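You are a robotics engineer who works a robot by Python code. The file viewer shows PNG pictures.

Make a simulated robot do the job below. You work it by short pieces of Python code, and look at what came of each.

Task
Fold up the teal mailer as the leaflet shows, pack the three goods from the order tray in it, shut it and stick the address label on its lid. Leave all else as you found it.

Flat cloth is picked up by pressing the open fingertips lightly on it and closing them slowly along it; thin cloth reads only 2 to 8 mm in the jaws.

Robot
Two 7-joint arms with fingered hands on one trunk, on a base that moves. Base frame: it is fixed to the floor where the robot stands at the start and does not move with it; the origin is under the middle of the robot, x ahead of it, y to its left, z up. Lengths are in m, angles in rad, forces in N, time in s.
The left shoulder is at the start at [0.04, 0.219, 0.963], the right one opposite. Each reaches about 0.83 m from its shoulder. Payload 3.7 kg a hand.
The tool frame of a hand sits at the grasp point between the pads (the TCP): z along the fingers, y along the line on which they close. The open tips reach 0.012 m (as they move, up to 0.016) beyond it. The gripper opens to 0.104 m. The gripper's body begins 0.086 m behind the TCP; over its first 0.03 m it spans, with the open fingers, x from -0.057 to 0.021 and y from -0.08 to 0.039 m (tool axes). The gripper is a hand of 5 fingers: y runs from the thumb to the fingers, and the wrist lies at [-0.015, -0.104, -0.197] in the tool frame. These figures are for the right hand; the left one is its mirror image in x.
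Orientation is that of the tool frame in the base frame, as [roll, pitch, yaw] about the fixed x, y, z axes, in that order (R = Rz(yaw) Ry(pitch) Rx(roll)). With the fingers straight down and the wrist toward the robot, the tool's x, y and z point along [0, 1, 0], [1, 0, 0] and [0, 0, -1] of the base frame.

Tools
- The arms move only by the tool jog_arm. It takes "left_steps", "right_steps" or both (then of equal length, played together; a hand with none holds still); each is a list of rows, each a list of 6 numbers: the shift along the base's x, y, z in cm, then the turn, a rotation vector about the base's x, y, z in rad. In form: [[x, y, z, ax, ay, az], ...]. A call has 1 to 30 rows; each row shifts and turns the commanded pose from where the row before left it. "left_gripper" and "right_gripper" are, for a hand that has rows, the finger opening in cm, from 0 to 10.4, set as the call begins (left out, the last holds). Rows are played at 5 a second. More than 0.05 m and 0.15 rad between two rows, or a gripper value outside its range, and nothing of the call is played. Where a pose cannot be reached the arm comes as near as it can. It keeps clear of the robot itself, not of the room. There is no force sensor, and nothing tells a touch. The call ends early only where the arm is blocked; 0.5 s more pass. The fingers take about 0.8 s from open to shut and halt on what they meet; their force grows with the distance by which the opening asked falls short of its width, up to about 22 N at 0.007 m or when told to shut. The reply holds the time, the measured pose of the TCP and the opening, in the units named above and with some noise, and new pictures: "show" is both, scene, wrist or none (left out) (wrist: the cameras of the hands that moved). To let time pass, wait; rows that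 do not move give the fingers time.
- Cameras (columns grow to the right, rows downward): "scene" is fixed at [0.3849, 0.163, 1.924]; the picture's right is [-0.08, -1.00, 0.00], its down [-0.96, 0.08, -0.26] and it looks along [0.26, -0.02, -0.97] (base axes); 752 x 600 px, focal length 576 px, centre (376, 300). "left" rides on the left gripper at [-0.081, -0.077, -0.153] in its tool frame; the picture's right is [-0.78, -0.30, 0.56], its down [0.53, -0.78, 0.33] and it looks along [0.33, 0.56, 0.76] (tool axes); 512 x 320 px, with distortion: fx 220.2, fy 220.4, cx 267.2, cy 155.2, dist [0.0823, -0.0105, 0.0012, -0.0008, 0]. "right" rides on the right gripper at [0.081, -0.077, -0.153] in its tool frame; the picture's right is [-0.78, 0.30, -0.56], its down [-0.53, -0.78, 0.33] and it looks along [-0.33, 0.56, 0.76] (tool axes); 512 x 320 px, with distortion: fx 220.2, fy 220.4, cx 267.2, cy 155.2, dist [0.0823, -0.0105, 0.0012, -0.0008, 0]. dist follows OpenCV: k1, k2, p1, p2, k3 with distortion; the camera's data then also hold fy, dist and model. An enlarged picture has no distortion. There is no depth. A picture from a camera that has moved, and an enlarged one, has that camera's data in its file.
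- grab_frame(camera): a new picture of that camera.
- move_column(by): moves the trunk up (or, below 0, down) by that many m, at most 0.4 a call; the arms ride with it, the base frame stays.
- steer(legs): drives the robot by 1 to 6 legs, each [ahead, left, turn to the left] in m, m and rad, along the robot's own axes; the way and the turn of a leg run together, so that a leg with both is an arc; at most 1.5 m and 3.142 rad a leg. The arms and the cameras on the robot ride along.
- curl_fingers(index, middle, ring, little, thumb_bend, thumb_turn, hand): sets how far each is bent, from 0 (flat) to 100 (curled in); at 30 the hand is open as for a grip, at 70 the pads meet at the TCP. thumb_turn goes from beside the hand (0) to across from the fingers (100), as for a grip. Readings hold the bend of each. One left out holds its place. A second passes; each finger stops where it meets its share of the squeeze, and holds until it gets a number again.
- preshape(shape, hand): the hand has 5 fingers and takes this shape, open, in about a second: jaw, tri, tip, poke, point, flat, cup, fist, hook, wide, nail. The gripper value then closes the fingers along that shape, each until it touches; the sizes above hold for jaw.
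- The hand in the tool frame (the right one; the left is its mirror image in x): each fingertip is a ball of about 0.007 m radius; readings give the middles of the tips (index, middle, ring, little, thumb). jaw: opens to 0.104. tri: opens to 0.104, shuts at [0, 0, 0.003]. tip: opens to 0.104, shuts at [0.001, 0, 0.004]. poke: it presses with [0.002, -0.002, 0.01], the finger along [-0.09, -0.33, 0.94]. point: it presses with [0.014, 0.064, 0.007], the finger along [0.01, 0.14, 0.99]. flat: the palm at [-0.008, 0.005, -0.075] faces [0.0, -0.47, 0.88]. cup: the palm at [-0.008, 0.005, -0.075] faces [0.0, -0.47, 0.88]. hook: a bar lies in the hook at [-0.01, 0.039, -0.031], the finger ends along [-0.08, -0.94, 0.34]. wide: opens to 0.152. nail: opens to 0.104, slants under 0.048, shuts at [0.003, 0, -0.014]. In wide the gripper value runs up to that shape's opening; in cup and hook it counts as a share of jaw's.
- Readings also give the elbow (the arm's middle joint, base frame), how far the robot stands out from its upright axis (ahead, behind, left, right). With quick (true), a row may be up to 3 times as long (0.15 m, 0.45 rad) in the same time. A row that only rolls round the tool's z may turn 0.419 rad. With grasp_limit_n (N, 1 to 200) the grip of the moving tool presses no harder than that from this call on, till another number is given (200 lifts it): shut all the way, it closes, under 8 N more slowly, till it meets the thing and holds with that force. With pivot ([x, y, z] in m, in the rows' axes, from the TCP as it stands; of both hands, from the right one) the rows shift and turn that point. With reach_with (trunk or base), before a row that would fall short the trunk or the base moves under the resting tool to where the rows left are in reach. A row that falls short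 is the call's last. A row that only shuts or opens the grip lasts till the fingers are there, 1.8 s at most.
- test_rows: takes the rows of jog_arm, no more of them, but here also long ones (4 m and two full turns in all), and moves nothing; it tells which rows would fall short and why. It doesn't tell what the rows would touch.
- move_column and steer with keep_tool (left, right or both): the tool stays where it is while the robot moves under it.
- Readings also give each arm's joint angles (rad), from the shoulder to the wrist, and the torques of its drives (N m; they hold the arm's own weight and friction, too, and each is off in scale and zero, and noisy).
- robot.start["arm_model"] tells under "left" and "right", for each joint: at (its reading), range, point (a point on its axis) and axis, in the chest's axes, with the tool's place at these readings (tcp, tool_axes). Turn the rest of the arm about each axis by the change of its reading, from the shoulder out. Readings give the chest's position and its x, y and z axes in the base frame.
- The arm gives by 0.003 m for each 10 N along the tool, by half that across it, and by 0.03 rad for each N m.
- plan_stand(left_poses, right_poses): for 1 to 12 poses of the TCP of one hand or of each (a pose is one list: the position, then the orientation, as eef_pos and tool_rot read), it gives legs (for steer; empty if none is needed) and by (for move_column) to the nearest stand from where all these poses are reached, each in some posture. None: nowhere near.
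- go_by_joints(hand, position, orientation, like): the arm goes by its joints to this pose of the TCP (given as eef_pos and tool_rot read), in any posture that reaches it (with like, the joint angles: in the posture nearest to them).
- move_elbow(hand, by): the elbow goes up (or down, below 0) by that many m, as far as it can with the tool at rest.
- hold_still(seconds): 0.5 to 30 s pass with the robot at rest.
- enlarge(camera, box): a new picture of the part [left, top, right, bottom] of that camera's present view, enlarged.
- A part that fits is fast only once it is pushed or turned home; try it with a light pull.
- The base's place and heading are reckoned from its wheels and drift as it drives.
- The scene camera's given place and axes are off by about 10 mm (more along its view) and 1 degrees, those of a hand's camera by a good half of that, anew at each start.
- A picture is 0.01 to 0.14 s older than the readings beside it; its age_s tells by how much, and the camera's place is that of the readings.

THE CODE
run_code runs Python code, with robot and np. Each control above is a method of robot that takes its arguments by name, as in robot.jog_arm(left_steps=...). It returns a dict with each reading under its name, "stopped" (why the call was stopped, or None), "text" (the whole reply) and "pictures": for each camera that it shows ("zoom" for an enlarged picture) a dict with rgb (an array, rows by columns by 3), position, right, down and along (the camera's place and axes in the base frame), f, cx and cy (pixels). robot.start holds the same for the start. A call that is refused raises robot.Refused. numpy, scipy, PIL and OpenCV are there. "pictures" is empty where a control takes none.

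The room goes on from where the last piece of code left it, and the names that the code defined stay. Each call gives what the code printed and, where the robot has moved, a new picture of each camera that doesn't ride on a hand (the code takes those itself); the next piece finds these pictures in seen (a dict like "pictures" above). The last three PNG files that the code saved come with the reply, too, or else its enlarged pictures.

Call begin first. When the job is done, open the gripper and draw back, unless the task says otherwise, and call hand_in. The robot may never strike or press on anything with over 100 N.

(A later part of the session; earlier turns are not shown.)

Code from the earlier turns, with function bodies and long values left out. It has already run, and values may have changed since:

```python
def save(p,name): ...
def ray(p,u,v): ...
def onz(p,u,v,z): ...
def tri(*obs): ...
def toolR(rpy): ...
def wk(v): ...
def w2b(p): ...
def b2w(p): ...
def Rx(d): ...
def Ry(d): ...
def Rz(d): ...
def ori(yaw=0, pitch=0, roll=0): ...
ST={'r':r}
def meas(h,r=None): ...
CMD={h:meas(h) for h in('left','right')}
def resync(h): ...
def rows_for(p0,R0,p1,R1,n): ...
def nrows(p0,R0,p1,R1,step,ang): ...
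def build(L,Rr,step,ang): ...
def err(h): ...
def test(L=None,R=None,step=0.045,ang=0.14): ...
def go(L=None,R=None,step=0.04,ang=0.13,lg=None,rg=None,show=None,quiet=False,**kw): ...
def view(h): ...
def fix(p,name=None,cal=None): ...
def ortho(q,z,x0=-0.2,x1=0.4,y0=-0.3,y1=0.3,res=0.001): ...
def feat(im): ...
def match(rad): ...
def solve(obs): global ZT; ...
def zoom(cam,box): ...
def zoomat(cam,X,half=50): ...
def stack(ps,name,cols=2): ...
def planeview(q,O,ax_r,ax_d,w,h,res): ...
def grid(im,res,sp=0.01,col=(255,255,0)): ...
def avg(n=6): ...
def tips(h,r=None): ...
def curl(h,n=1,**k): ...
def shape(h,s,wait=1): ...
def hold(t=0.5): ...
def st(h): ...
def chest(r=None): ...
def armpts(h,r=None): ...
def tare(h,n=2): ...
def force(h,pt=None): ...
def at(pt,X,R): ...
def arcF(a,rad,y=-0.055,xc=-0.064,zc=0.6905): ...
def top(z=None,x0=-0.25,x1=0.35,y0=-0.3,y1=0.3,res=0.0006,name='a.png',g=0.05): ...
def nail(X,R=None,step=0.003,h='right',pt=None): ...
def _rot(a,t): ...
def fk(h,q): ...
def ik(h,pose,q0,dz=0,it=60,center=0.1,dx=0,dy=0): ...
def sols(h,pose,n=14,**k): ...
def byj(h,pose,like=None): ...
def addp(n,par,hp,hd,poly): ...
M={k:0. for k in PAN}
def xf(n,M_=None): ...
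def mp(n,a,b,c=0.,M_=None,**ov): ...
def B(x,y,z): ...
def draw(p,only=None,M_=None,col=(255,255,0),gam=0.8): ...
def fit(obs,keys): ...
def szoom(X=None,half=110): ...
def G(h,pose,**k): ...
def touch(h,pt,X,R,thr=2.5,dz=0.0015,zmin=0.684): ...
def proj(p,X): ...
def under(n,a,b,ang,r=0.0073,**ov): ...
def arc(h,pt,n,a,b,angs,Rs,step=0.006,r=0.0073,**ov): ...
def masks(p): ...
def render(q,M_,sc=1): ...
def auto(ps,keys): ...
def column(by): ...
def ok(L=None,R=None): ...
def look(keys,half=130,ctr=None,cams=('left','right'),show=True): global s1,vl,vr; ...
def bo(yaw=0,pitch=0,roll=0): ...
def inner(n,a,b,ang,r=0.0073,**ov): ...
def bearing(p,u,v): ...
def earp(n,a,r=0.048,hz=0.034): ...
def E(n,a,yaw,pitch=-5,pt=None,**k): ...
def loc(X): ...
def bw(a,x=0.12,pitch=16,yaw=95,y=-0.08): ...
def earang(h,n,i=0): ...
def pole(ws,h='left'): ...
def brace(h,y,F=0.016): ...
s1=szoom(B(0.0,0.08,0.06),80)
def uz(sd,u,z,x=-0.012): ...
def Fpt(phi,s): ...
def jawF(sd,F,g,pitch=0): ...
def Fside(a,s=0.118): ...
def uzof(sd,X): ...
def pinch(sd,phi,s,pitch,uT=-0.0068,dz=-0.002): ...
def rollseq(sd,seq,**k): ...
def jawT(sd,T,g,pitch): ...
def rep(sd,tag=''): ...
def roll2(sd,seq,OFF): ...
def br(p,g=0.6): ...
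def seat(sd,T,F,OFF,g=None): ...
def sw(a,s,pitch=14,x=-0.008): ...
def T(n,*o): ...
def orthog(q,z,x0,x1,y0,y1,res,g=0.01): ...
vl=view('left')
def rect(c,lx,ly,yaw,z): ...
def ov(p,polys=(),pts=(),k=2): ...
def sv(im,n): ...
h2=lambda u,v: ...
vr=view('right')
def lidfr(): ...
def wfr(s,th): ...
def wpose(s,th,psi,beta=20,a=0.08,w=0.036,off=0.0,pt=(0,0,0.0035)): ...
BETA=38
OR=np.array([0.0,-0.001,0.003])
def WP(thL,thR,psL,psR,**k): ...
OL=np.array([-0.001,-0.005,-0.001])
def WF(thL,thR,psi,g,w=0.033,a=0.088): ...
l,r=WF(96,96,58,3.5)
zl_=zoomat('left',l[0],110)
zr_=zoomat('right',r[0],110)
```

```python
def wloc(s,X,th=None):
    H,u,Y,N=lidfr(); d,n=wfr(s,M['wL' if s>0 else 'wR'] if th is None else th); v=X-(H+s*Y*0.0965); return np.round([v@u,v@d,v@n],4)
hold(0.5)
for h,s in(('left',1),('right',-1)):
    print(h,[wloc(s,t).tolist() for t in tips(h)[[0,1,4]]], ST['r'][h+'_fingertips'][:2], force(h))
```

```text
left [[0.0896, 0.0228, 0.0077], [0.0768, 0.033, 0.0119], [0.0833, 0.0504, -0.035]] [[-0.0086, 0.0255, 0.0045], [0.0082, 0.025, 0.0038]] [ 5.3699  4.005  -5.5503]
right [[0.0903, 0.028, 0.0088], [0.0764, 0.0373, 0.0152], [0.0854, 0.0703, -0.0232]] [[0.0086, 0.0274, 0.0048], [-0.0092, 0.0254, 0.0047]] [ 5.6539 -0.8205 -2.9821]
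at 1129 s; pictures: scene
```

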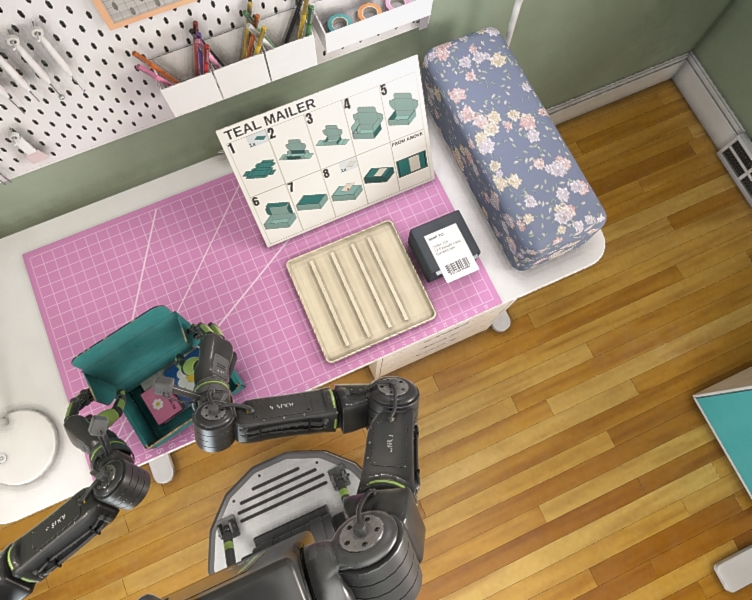

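```python
hold(30); print(force('left'),force('right')); hold(30); print(force('left'),force('right'))
s1=szoom(B(0.05,0,0.12),130); vl=view('left'); vr=view('right'); auto([s1,vl,vr],['x','y','yaw','lid'])
for h,s in(('left',1),('right',-1)): print(h,[wloc(s,t).tolist() for t in tips(h)[[0,1]]])
H,u,Y,N=lidfr()
go(L=(CMD['left'][0]+0.022*Y,None),R=(CMD['right'][0]-0.022*Y,None),step=0.003); hold(2)
look([],half=130,ctr=B(0.05,0,0.12),show=False)
stack([draw(s1)],'b.png',1)
zl_=zoomat('left',mp('wL',0.21,0.12),110); zr_=zoomat('right',mp('wR',0.21,-0.12),110); sv(ov(zl_),'a.png'); sv(ov(zr_),'c.png')
```

```text
[ 6.0298  2.5308 -5.2203] [ 5.0688  0.383  -3.3374]
[ 6.4256  2.9086 -5.3393] [ 4.4457  0.1877 -2.751 ]
{'x': -0.0522, 'y': 0.0215, 'yaw': 12.6299, 'lid': -1.24}
left [[0.0901, 0.0204, 0.0091], [0.0774, 0.0304, 0.0136]]
right [[0.0901, 0.0327, 0.0069], [0.0756, 0.0409, 0.0125]]
left [-0.0372  0.142   0.8463] err [1.3 1.6 0.8] [-0.1  0.  -0. ] open 0.0355
right [-0.0038 -0.0635  0.848 ] err [-0.4  1.6 -1.5] [-0.1  0.2  0.1] open 0.0359
at 1193 s; pictures: scene, b.png, a.png, c.png
```

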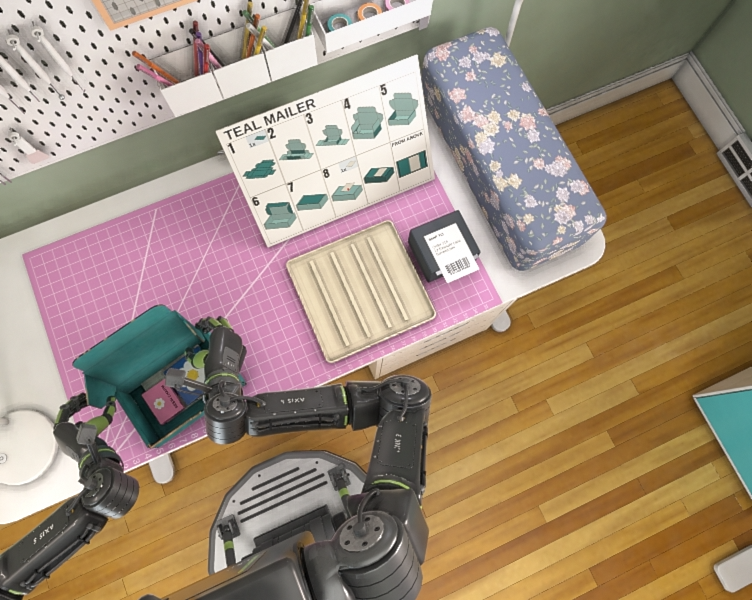

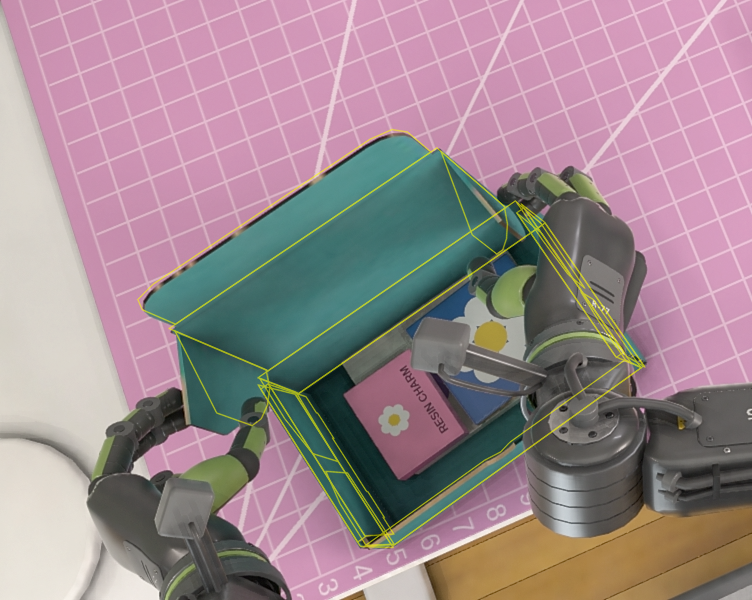

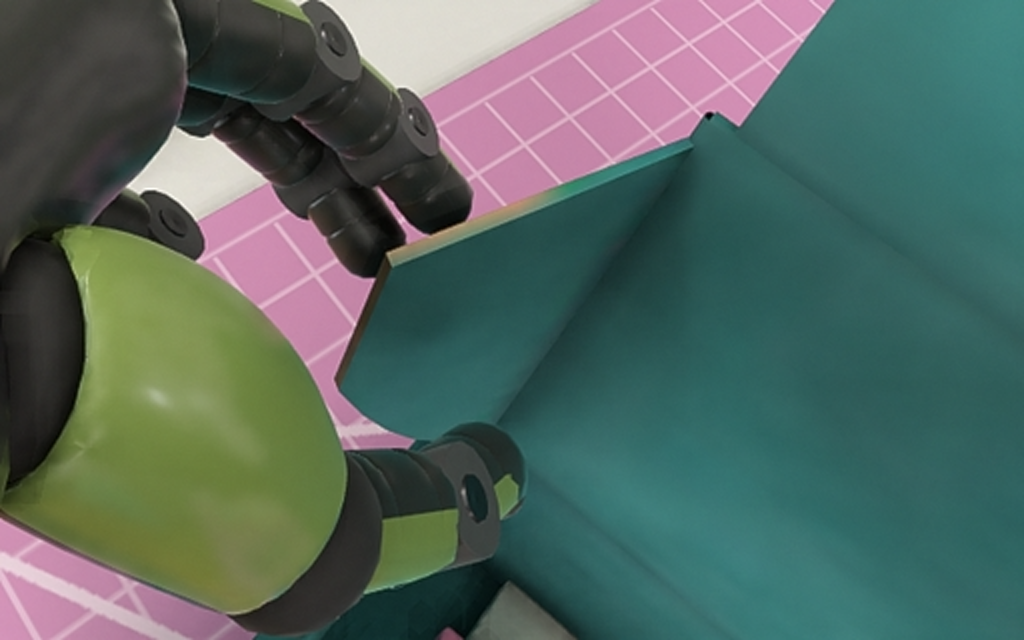

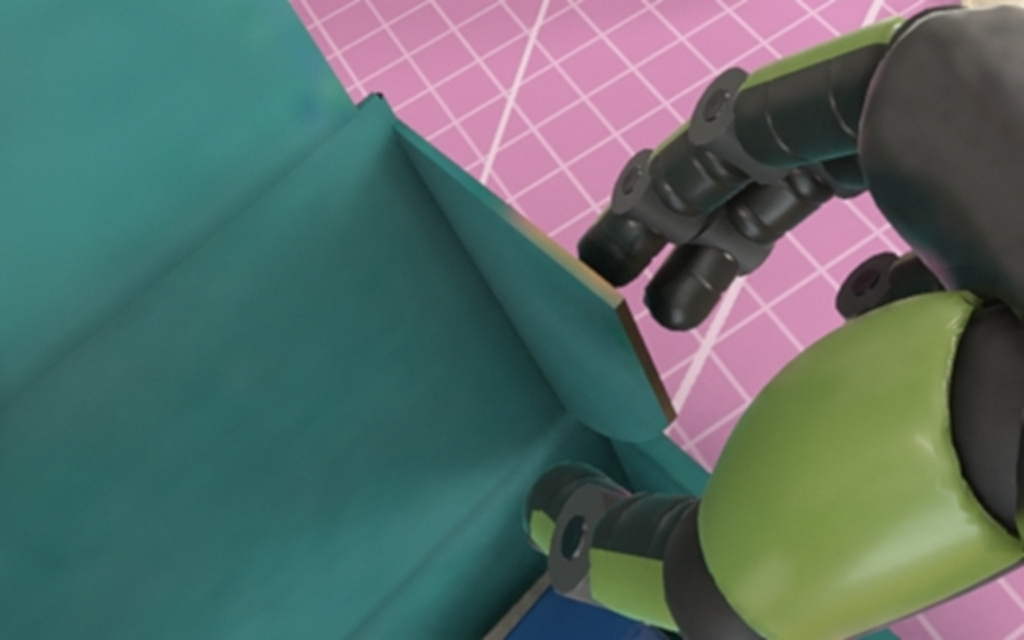

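```python
M['wL']=55; M['wR']=80
auto([s1,vl,vr],['x','y','yaw','lid'])
fit([(zl_,'wL',(0.234,0.1505),h2(388,259)),(zl_,'wL',(0.188,0.1505),h2(337,383)),(zr_,'wR',(0.234,-0.1505),h2(620,303)),(zr_,'wR',(0.188,-0.1505),h2(672,419))],['wL','wR'])
for h,s in(('left',1),('right',-1)): print(h,[wloc(s,t).tolist() for t in tips(h)[[0,1]]],force(h))
stack([draw(s1)],'b.png',1); stack([draw(zl_),draw(zr_)],'a.png')
```

```text
{'x': -0.0517, 'y': 0.0207, 'yaw': 12.9835, 'lid': -0.266}
{'wL': 59.7403, 'wR': 85.5774} res mm [-6.2  2.6 -5.   1.8  1.1  0.8  0.6  0.7]
left [[0.0902, 0.0309, 0.0207], [0.0776, 0.0421, 0.0214]] [ 6.3478  0.6803 -4.9995]
right [[0.0911, 0.0337, 0.0119], [0.0764, 0.044, 0.0162]] [ 5.1513  2.0663 -3.4159]
at 1193 s; pictures: b.png, a.png
```

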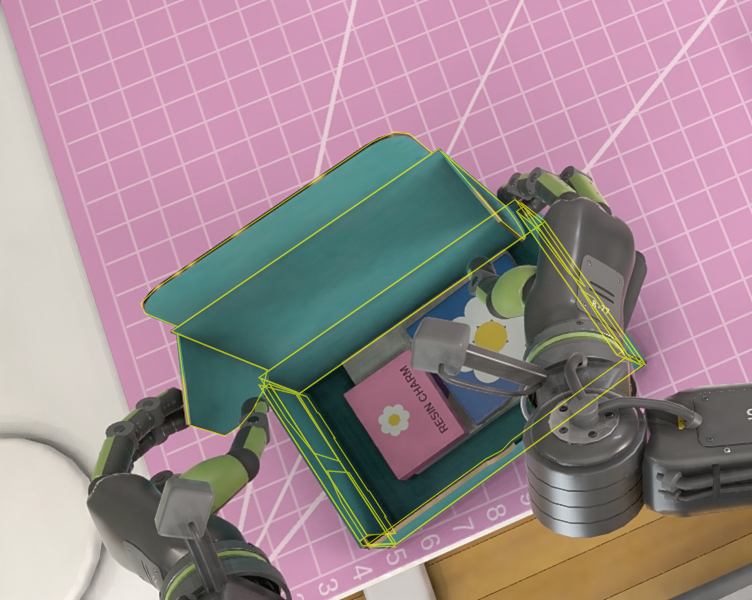

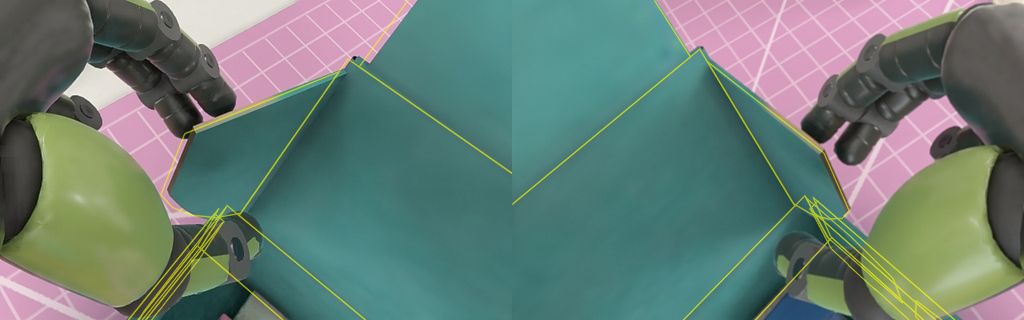

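```python
def W1(s,th,psi,g,w,a=0.088,off=0.0078):
    p,R=wpose(s,th,psi,BETA,a=a,w=w,off=off,pt=(-s*0.0085,g/200+0.008,0.0045)); return p+(np.array([-0.001,-0.002,-0.001]) if s>0 else np.array([0.0,0.0,0.002])),R
g=4.5
l=W1(1,60,48,g,0.039,off=0.016); r=W1(-1,86,58,g,0.021,off=0.014)
Ls=[W1(1,t,50,g,0.039) for t in (60,70,80,90,100,110,113)]; Rs=[W1(-1,t,58,g,0.021) for t in (86,91,96,101,105,107,107)]
ok(L=[l]+Ls,R=[r]+Rs)
go(L=l,R=r,lg=g,rg=g,step=0.005); hold(0.5)
for h,s in(('left',1),('right',-1)): print(h,[wloc(s,t).tolist() for t in tips(h)[[0,1,4]]])
go(L=Ls,R=Rs,step=0.003); hold(0.5)
M['wL']=110; M['wR']=105
s1=szoom(B(0.05,0,0.12),130); vl=view('left'); vr=view('right'); 
zl_=zoomat('left',mp('wL',0.21,0.12),110); zr_=zoomat('right',mp('wR',0.21,-0.12),110); sv(ov(zl_),'a.png'); sv(ov(zr_),'c.png');stack([draw(s1)],'b.png',1)
```

```text
every row is in reach
left [-0.0517  0.1367  0.8441] err [-0.2  1.7  0.1] [0.1 0.2 0.3] open 0.0434
right [ 0.0036 -0.0605  0.8441] err [-0.4 -1.  -2.1] [-0.2  0.1 -0.1] open 0.0449
left [[0.0882, 0.0397, 0.0147], [0.0739, 0.0508, 0.0169], [0.0806, 0.0583, -0.0422]]
right [[0.0887, 0.023, 0.0132], [0.0743, 0.0321, 0.0201], [0.0818, 0.0557, -0.0371]]
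left [-0.0538  0.0932  0.8467] err [0.4 2.3 1.5] [-0.3  0.2  0.3] open 0.0451
right [-0.0022 -0.047   0.8442] err [-0.8 -0.6 -2.2] [-0.2  0.1 -0.2] open 0.0459
at 1199 s; pictures: scene, a.png, c.png, b.png
```

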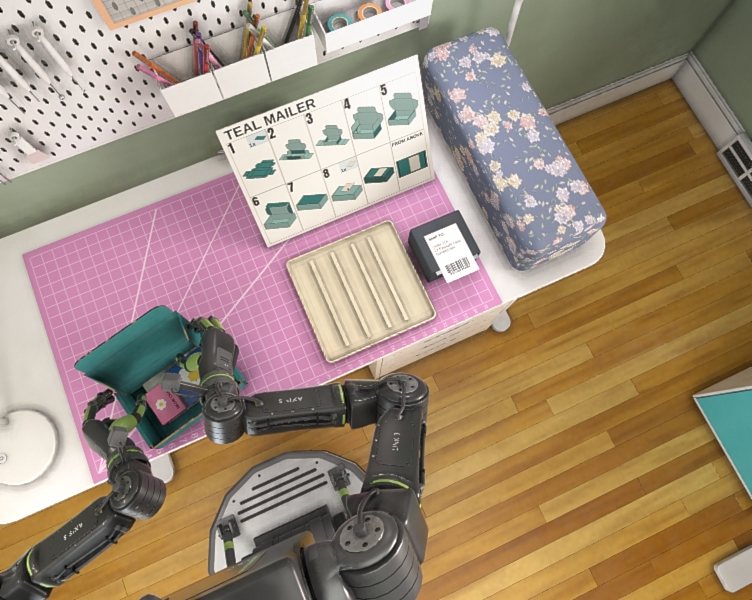

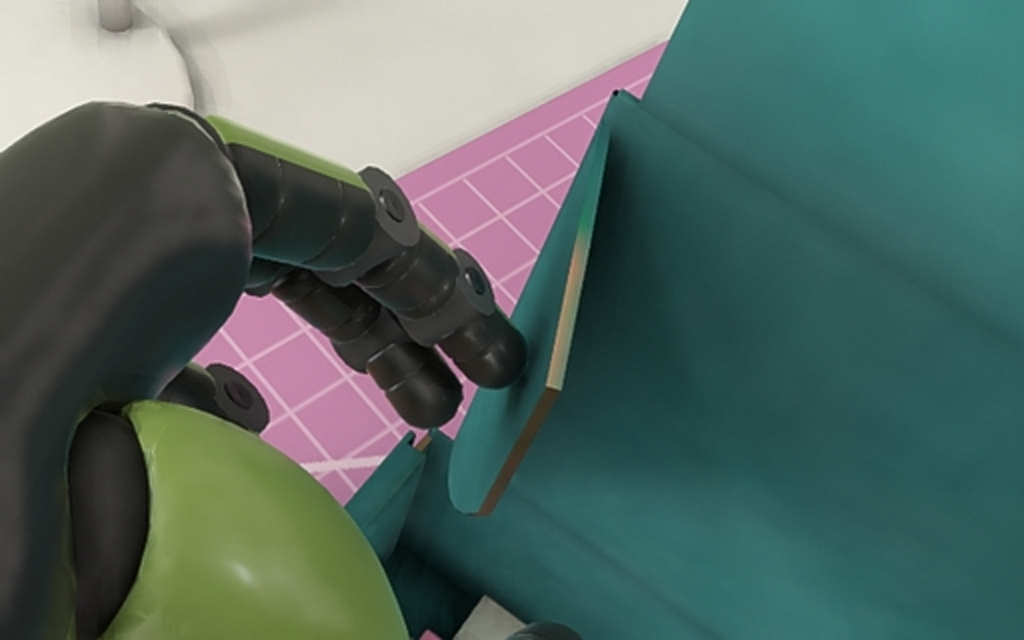

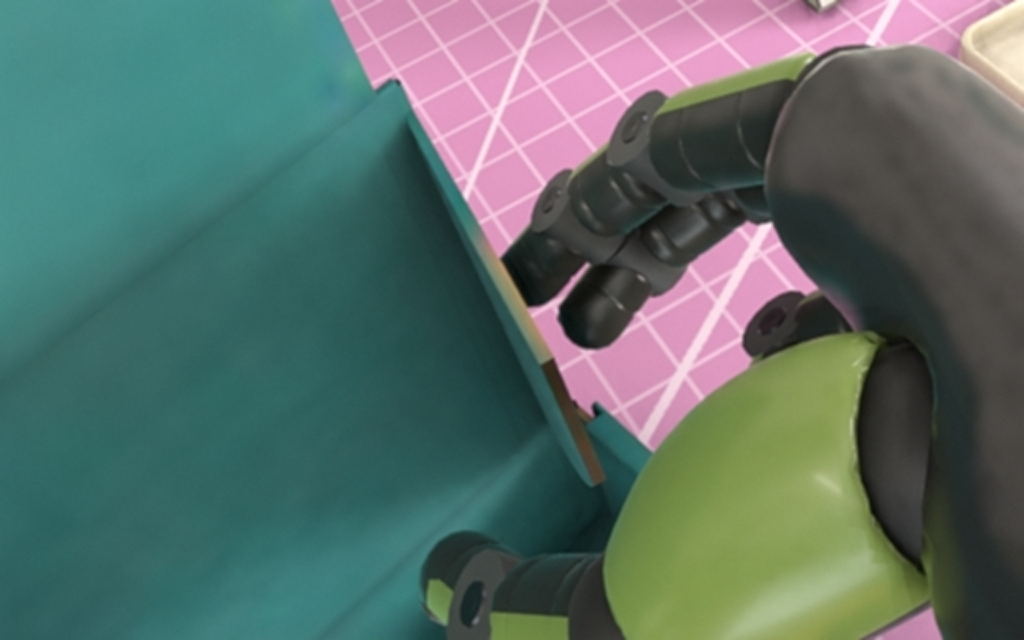

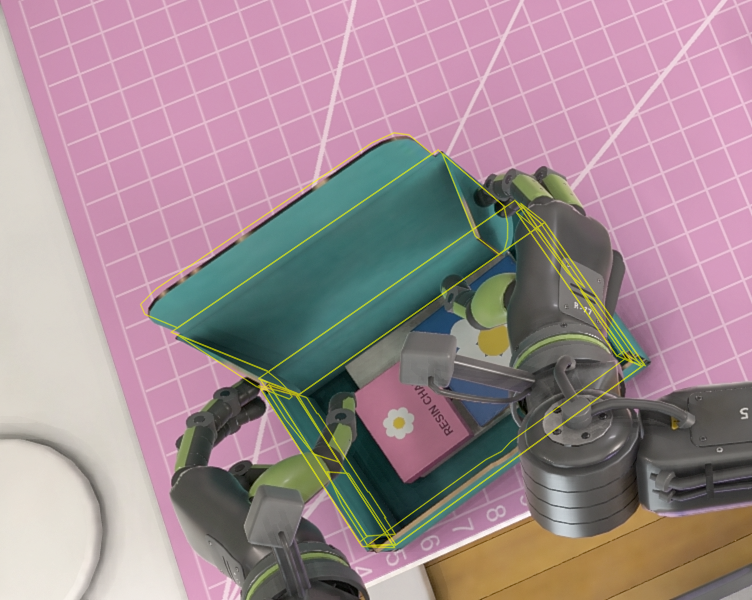

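```python
def wfit(p,s,lc,root,c1,c2):
    Ms=dict(M); n='wL' if s>0 else 'wR'
    obs=[(p,'lid',(0.26,s*0.0965),h2(*lc)),(p,n,(0.234,s*0.1505),h2(*c1)),(p,n,(0.188,s*0.1505),h2(*c2))]
    if root: obs.append((p,'lid',(0.13,s*0.0965),h2(*root)))
    fit(obs,['x','y','z',n]); v=M[n]; M.update(Ms); M[n]=v; return v
auto([s1,vl,vr],['x','y','yaw','lid'])
wfit(zl_,1,(618,93),None,(553,389),(486,514)); wfit(zr_,-1,(393,83),None,(547,362),(599,483))
hold(20)
s1=szoom(B(0.05,0,0.12),130); vl=view('left'); vr=view('right'); 
zl_=zoomat('left',mp('wL',0.21,0.12),110); zr_=zoomat('right',mp('wR',0.21,-0.12),110); sv(ov(zl_),'a.png'); sv(ov(zr_),'c.png');stack([draw(s1)],'b.png',1)
```

```text
{'x': -0.0535, 'y': 0.0178, 'yaw': 13.7779, 'lid': 0.1358}
{'x': -0.0504, 'y': 0.0167, 'z': -0.0007, 'wL': 115.1471} res mm [ 0.  -0.1  0.1  0.5 -0.1 -0.5]
{'x': -0.0516, 'y': 0.0192, 'z': 0.0006, 'wR': 105.8945} res mm [-0.1 -0.1  0.3  0.3 -0.3 -0.3]
at 1219 s; pictures: scene, a.png, c.png, b.png
```

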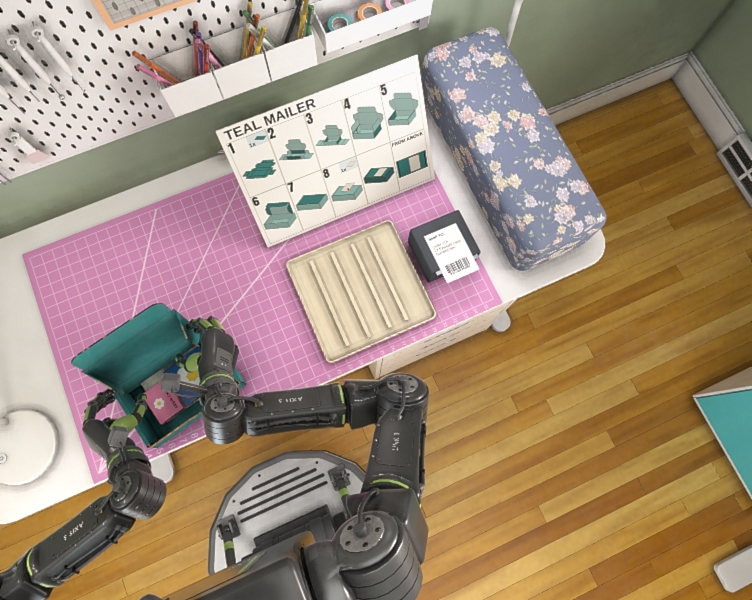

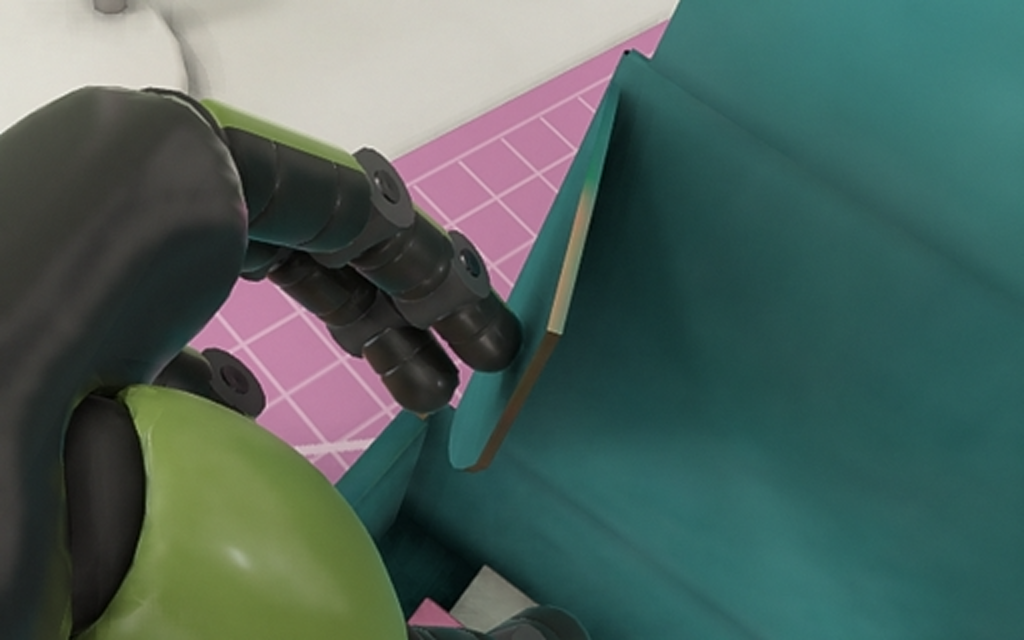

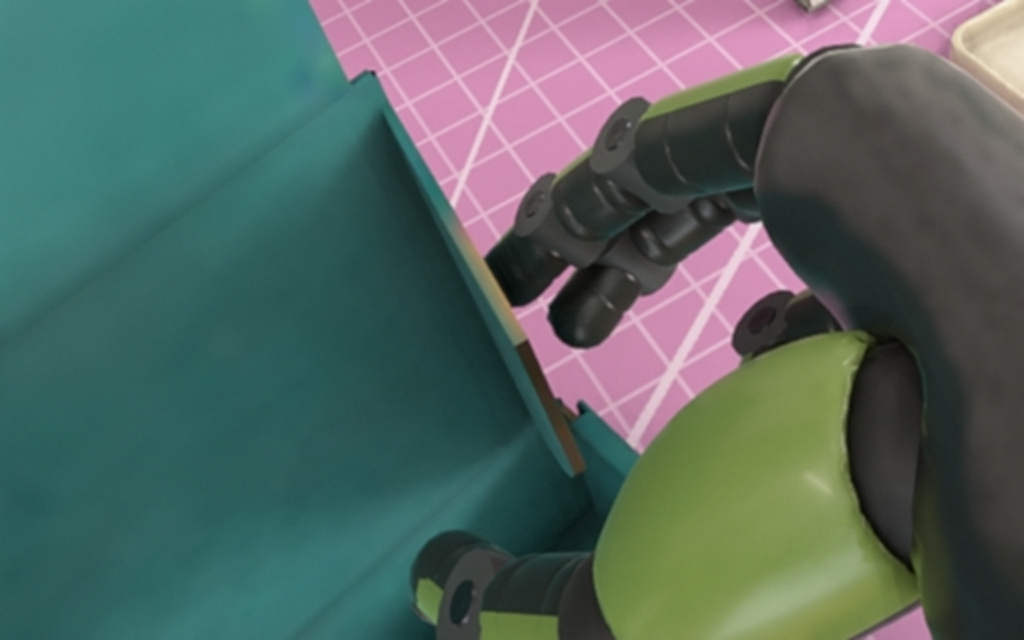

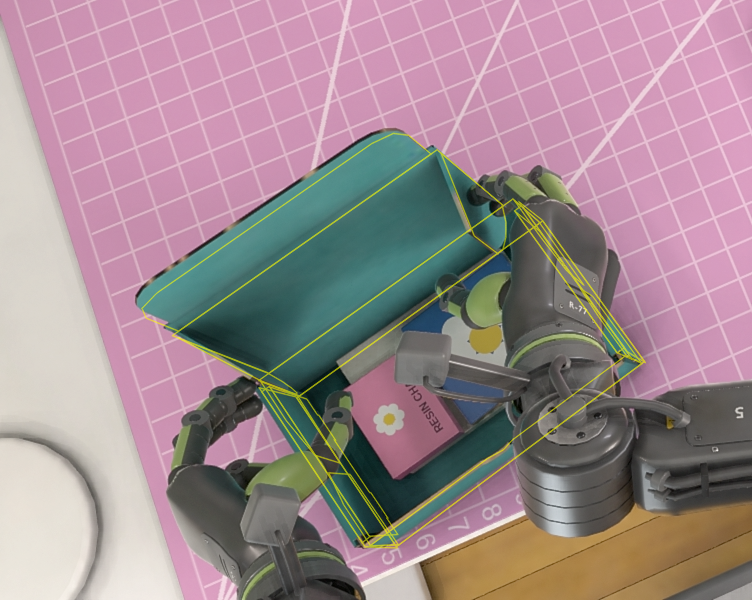

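```python
H,u,Y,N=lidfr()
go(L=(CMD['left'][0]+0.022*Y,None),R=(CMD['right'][0]-0.015*Y,None),step=0.003); hold(0.5)
M['wL']=93; M['wR']=86
s1=szoom(B(0.05,0,0.12),130); vl=view('left'); vr=view('right'); auto([s1,vl,vr],['x','y','yaw','lid'])
l=W1(1,93,50,g,0.018,off=0.014); r=W1(-1,86,58,g,0.038,off=0.014)
go(L=l,R=r,step=0.005); hold(0.5)
Ls=[W1(1,t,50,g,0.018) for t in (93,97,101,104)]; Rs=[W1(-1,t,58,g,0.038) for t in (86,96,106,113.5)]
go(L=Ls,R=Rs,step=0.003); hold(0.5)
M['wL']=104; M['wR']=113
s1=szoom(B(0.05,0,0.12),130); vl=view('left'); vr=view('right'); auto([s1,vl,vr],['x','y','yaw','lid'])
zl_=zoomat('left',mp('wL',0.21,0.12),110); zr_=zoomat('right',mp('wR',0.21,-0.12),110); sv(ov(zl_),'a.png'); sv(ov(zr_),'c.png');stack([draw(s1)],'b.png',1)
```

```text
left [-0.0594  0.114   0.8469] err [0.1 1.8 1.7] [-0.3  0.2  0.1] open 0.0451
right [ 0.0023 -0.0608  0.8448] err [ 0.1  0.1 -1.6] [-0.3  0.1 -0.2] open 0.0457
{'x': -0.0512, 'y': 0.0218, 'yaw': 13.1611, 'lid': -1.3005}
left [-0.036   0.1213  0.8466] err [1.5 3.8 2.6] [-0.2 -0.1  0.2] open 0.0451
right [-0.0108 -0.0638  0.848 ] err [-1.1 -0.9 -0.7] [ 0.2  0.3 -0. ] open 0.0457
left [-0.0345  0.1097  0.8457] err [1.4 1.9 1.7] [-0.2 -0.1  0.3] open 0.045
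right [-0.0172 -0.04    0.8476] err [-0.9 -0.8 -1.2] [ 0.   0.3 -0.2] open 0.0457
{'x': -0.0516, 'y': 0.0214, 'yaw': 12.6442, 'lid': -1.0995}
at 1227 s; pictures: scene, a.png, c.png, b.png
```

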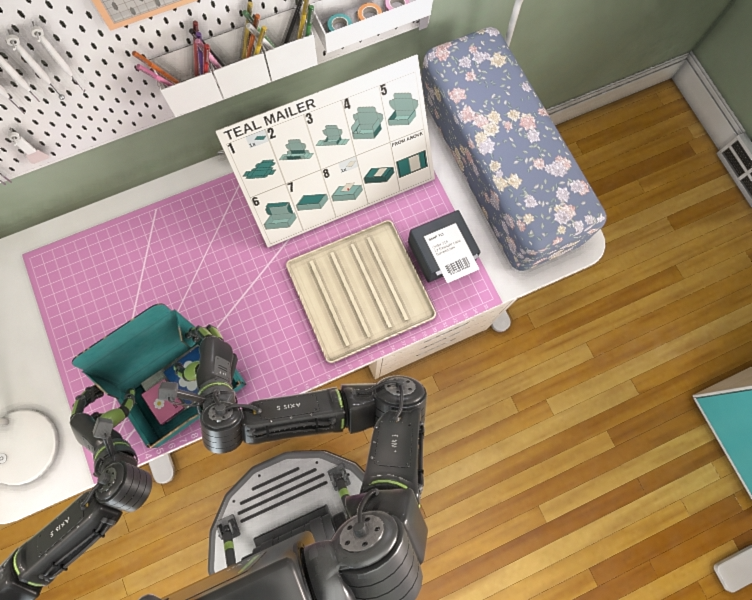

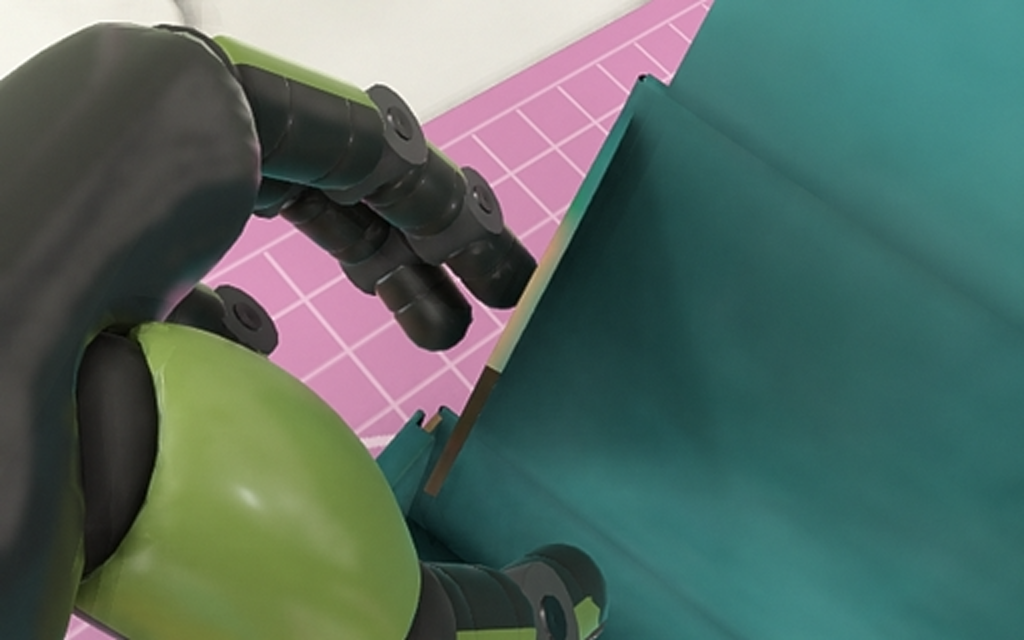

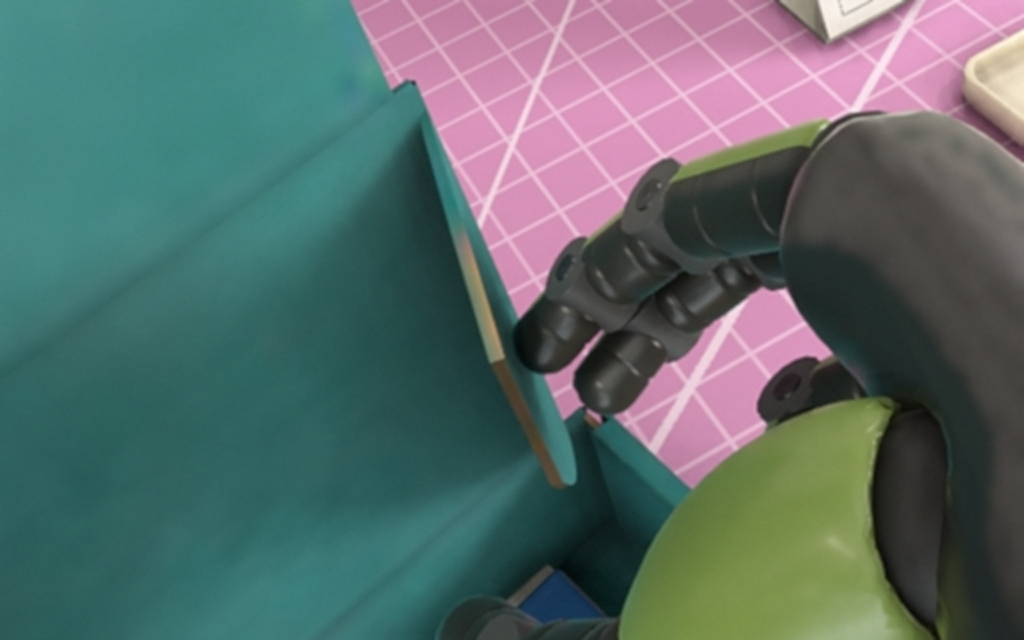

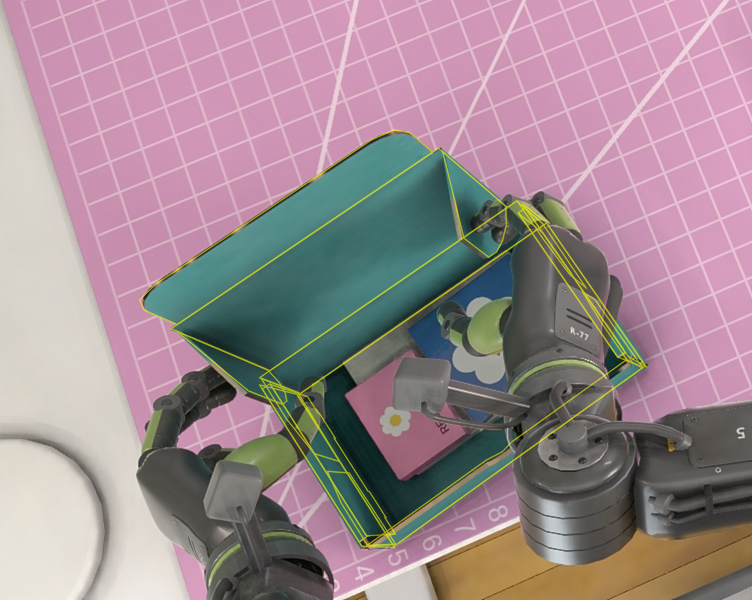

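```python
wfit(zl_,1,(645,76),None,(493,369),(430,493)); wfit(zr_,-1,(411,83),None,(496,361),(560,486))
hold(14)
H,u,Y,N=lidfr()
go(L=(CMD['left'][0]+0.015*Y,None),R=(CMD['right'][0]-0.024*Y,None),step=0.003); hold(2)
M['wL']=93; M['wR']=92
s1=szoom(B(0.05,0,0.12),130); vl=view('left'); vr=view('right'); auto([s1,vl,vr],['x','y','yaw','lid'])
zl_=zoomat('left',mp('wL',0.21,0.12),110); zr_=zoomat('right',mp('wR',0.21,-0.12),110); sv(ov(zl_),'a.png'); sv(ov(zr_),'c.png');stack([draw(s1)],'b.png',1)
```

```text
{'x': -0.0495, 'y': 0.0198, 'z': -0.0001, 'wL': 100.775} res mm [ 0.1 -0.2 -0.3  0.5  0.2 -0.4]
{'x': -0.0507, 'y': 0.0217, 'z': 0.0005, 'wR': 116.4777} res mm [-0.1 -0.3  1.   0.6 -1.  -0.4]
left [-0.0404  0.1238  0.8457] err [-1.2  1.4  1.7] [-0.1 -0.1  0.1] open 0.0449
right [-0.0113 -0.0629  0.8481] err [-0.3 -0.2 -0.7] [0.1 0.2 0.1] open 0.046
{'x': -0.0497, 'y': 0.0216, 'yaw': 12.9093, 'lid': -1.7283}
at 1245 s; pictures: scene, a.png, c.png, b.png
```

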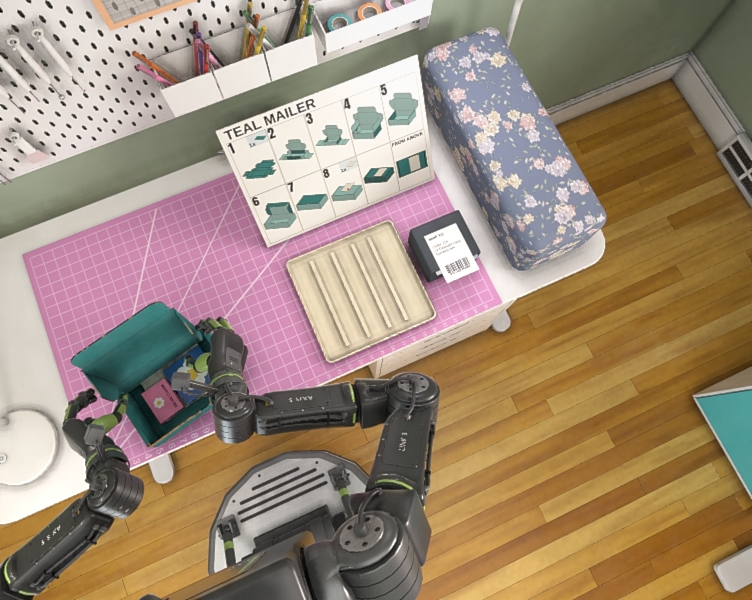

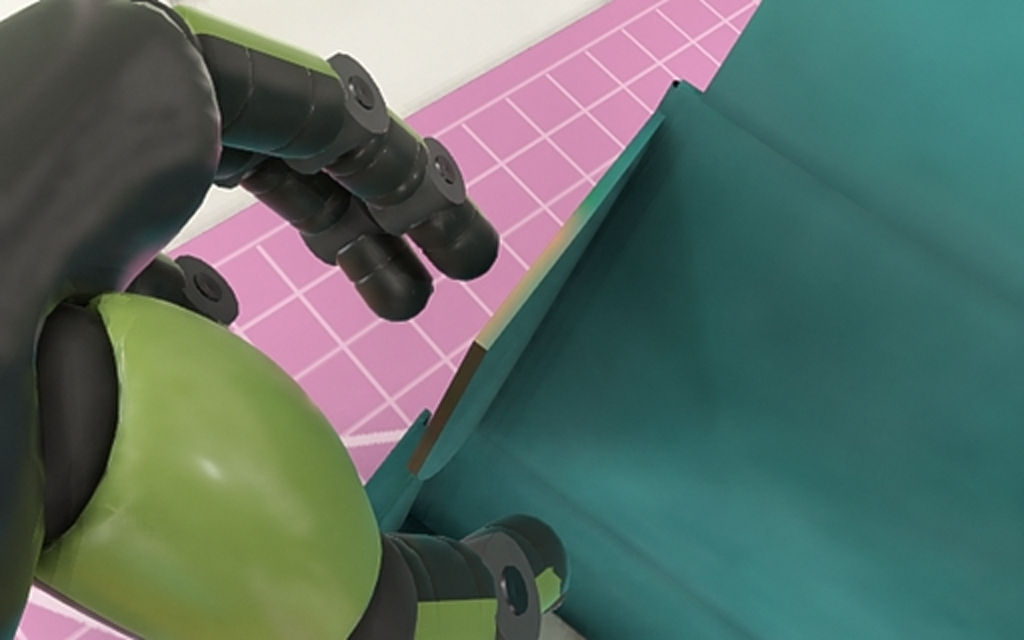

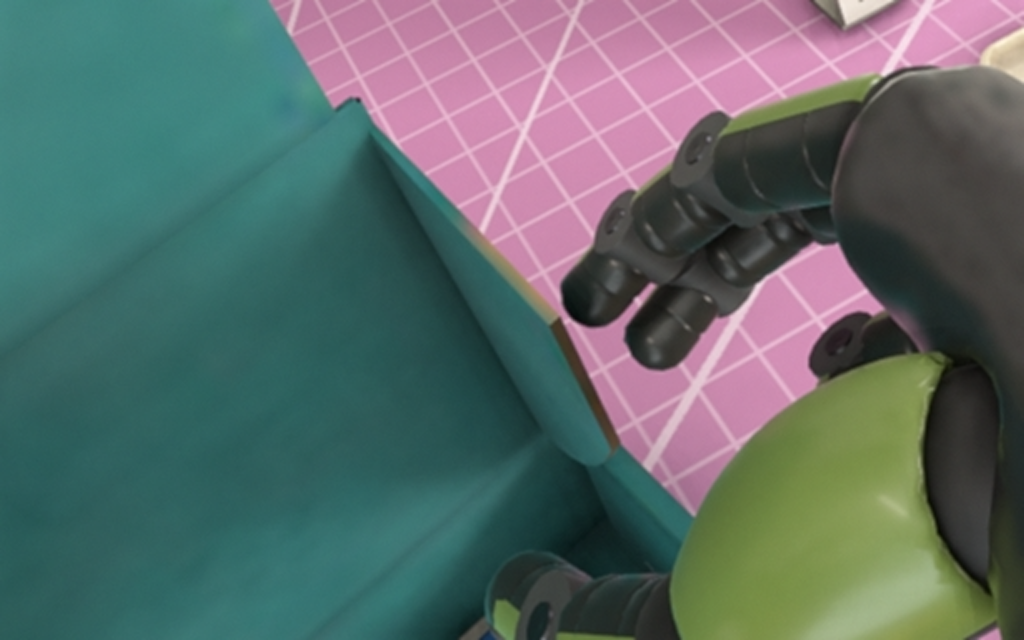

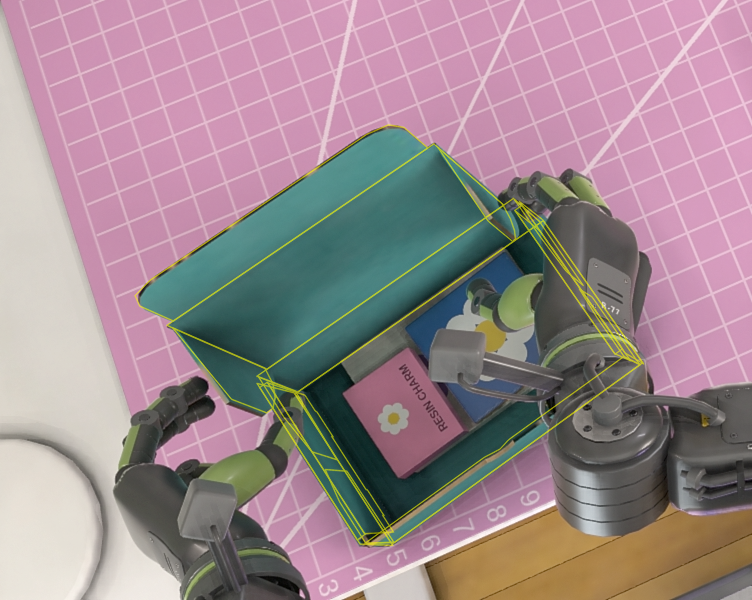

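```python
wfit(zl_,1,(679,82),None,(480,346),(413,472)); wfit(zr_,-1,(356,100),None,(555,322),(616,448))
def tfr(th,lid=None):
    ov_={} if lid is None else {'lid':lid}
    H=mp('lid',0.13,0,**ov_); C=mp('lid',0.26,0,**ov_); u=(C-H)/np.linalg.norm(C-H); Y=B(0,1,0)-B(0,0,0); N=np.cross(Y,u); t=np.radians(th)
    return C,u*np.cos(t)-N*np.sin(t),N*np.cos(t)+u*np.sin(t),Y
def tpose(th,psi,lid=None,gam=0,s=0.038,y=0.0,off=0.0,pt=(0,0,0.0035)):
    C,d,n,Y=tfr(th,lid); X=C+d*s+Y*y+n*off; _,d2,n2,_=tfr(psi,lid); g_=np.radians(gam); z=-d2*np.cos(g_)+Y*np.sin(g_); R=np.column_stack([np.cross(n2,z),n2,z])
    return X-R@np.array(pt),R
for gam in (0,20,35):
    q=np.array(ST['r']['right_joint angles']); out=[]
    for th,ps,ld in((0,20,-2),(15,40,-2),(30,52,2),(50,60,6),(70,62,10),(100,62,12)):
        q,e,m,el=ik('right',tpose(th,ps,ld,gam),q); out.append((round(float(e),3),round(float(m),2),round(float(q[5]),2)))
    print(gam,out)
```

```text
{'x': -0.0465, 'y': 0.0204, 'z': 0.0008, 'wL': 89.72} res mm [ 0.1 -0.1  0.1  0.6 -0.2 -0.5]
{'x': -0.047, 'y': 0.0221, 'z': 0.0004, 'wR': 90.4279} res mm [-0.1 -0.2  0.4  0.5 -0.3 -0.4]
0 [(0.0, 0.65, -1.34), (0.0, 0.61, -1.37), (0.0, 0.57, -1.19), (0.0, 0.63, -1.02), (0.0, 0.7, -0.99), (0.0, 0.7, -1.01)]
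20 [(0.0, 0.72, -1.0), (0.0, 0.58, -0.92), (0.0, 0.55, -0.76), (0.0, 0.61, -0.62), (0.0, 0.68, -0.68), (0.0, 0.76, -0.8)]
35 [(0.0, 0.75, -0.68), (0.0, 0.65, -0.54), (0.0, 0.64, -0.31), (0.0, 0.66, 0.09), (0.0, 0.6, 0.29), (0.0, 0.64, 0.39)]
at 1245 s; pictures: none, as the robot has not moved
```

```python
H,u,Y,N=lidfr(); fx=B(1,0,0)-B(0,0,0)
go(L=(CMD['left'][0]-0.03*fx+[0,0,0.01]+0.004*Y,None),R=(CMD['right'][0]-0.025*fx+[0,0,0.01],None),step=0.01,quiet=True)
go(L=(CMD['left'][0]-0.015*fx+[0,0,0.03]+0.05*Y,None),R=(CMD['right'][0]-0.015*fx+[0,0,0.03]-0.04*Y,None),step=0.02,quiet=True)
GAM=12
up=tpose(0,18,None,GAM,s=0.10); 
Lp=(np.array([-0.13,0.20,0.88]),ori(-50,10))
mid=(np.array([-0.05,-0.06,0.99]),up[1])
ok(L=[Lp,Lp],R=[mid,up])
go(L=[Lp,Lp],R=[mid,up],step=0.03,rg=3.5); hold(0.5)
look(['x','y','yaw','lid','tuck'],half=130,ctr=B(0.05,0,0.12)); print(ST['r']['left_joint angles'],ST['r']['right_joint angles'])
```

```text
every row is in reach
left [-0.1292  0.2017  0.8799] err [ 0.8  1.7 -0.1] [-0.3 -0.1  0.3] open 0.0449
right [0.0454 0.044  0.9875] err [-0.9  1.1 -0.7] [-0.2 -0.1 -0. ] open 0.0337
{'x': -0.0496, 'y': 0.0215, 'yaw': 13.0191, 'lid': -2.0937, 'tuck': 1.5096}
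[0.888, 1.473, -1.325, 2.304, 1.203, -0.469, 0.03] [1.258, 0.321, -1.251, 1.775, 0.63, -1.292, 1.196]
at 1253 s; pictures: scene, b.png, a.png
```

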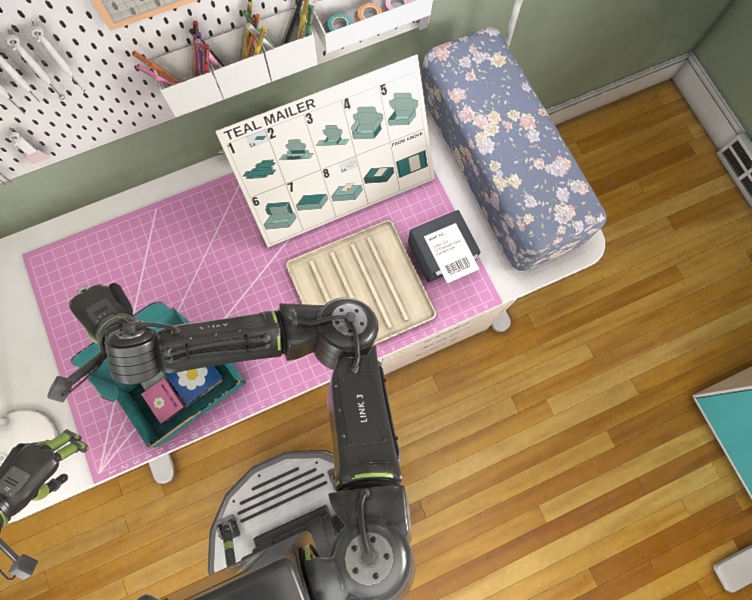

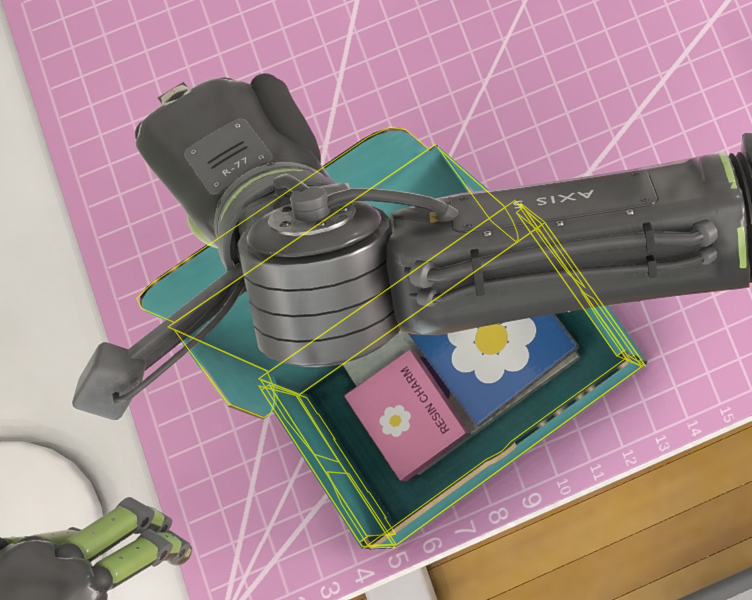

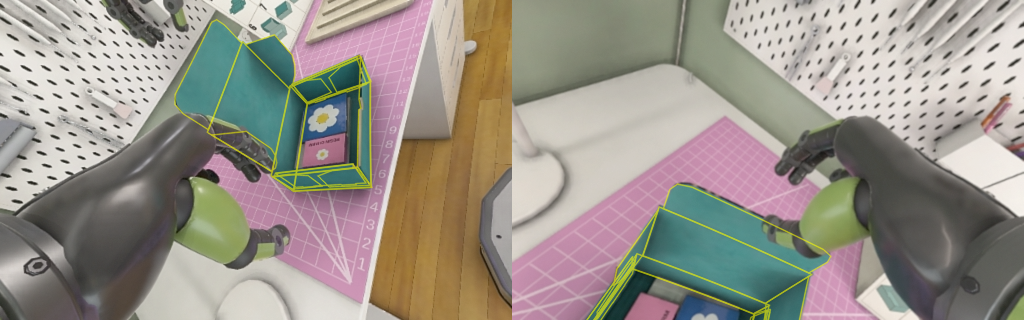

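```python
M['tuck']=0
def TP(th,psi,lid): p,R=tpose(th,psi,lid,GAM,s=0.040); return p+np.array([0,0,0.001]),R
seqT=[(10,34,-2),(20,44,-1),(32,54,0),(45,60,2),(60,64,4),(78,66,5)]
ok(R=[TP(0,18,-2)]+[TP(*a) for a in seqT])
go(R=TP(0,18,-2),step=0.01); tare('right')
for g in (2.2,1.0,0): go(R=TP(0,18,-2),rg=g,quiet=True,grasp_limit_n=200)
hold(0.5); print(ST['r']['right_opening'],force('right'))
for a in seqT[:4]:
    go(R=TP(*a),step=0.003,ang=0.06,quiet=True); print(a,ST['r']['right_opening'],force('right'),err('right')[0])
M['tuck']=45; M['lid']=2
look([],half=130,ctr=B(0.05,0,0.12)); zl_=zoomat('left',B(0.05,0,0.13),110); sv(ov(draw(zl_) if False else zl_),'c.png')
```

```text
every row is in reach
right [0.0407 0.0404 0.9269] err [ 0.4 -1.2 -2.6] [ 0.1  0.3 -0.2] open 0.0337
0.004 [ 0.0003 -0.4324 -0.4709]
(10, 34, -2) 0.0033 [ 0.3752  0.5845 -2.2197] [ 0.0598  1.8487 -2.5813]
(20, 44, -1) 0.0033 [ 3.4161  2.4064 -0.9659] [-0.7574  1.186  -1.7543]
(32, 54, 0) 0.0041 [ 9.2429  6.0125 -0.6251] [-1.3347  0.9107 -0.9507]
(45, 60, 2) 0.0044 [11.5095  7.2471  3.8864] [-1.0716  2.2336 -0.6741]
at 1264 s; pictures: scene, b.png, a.png, c.png
```

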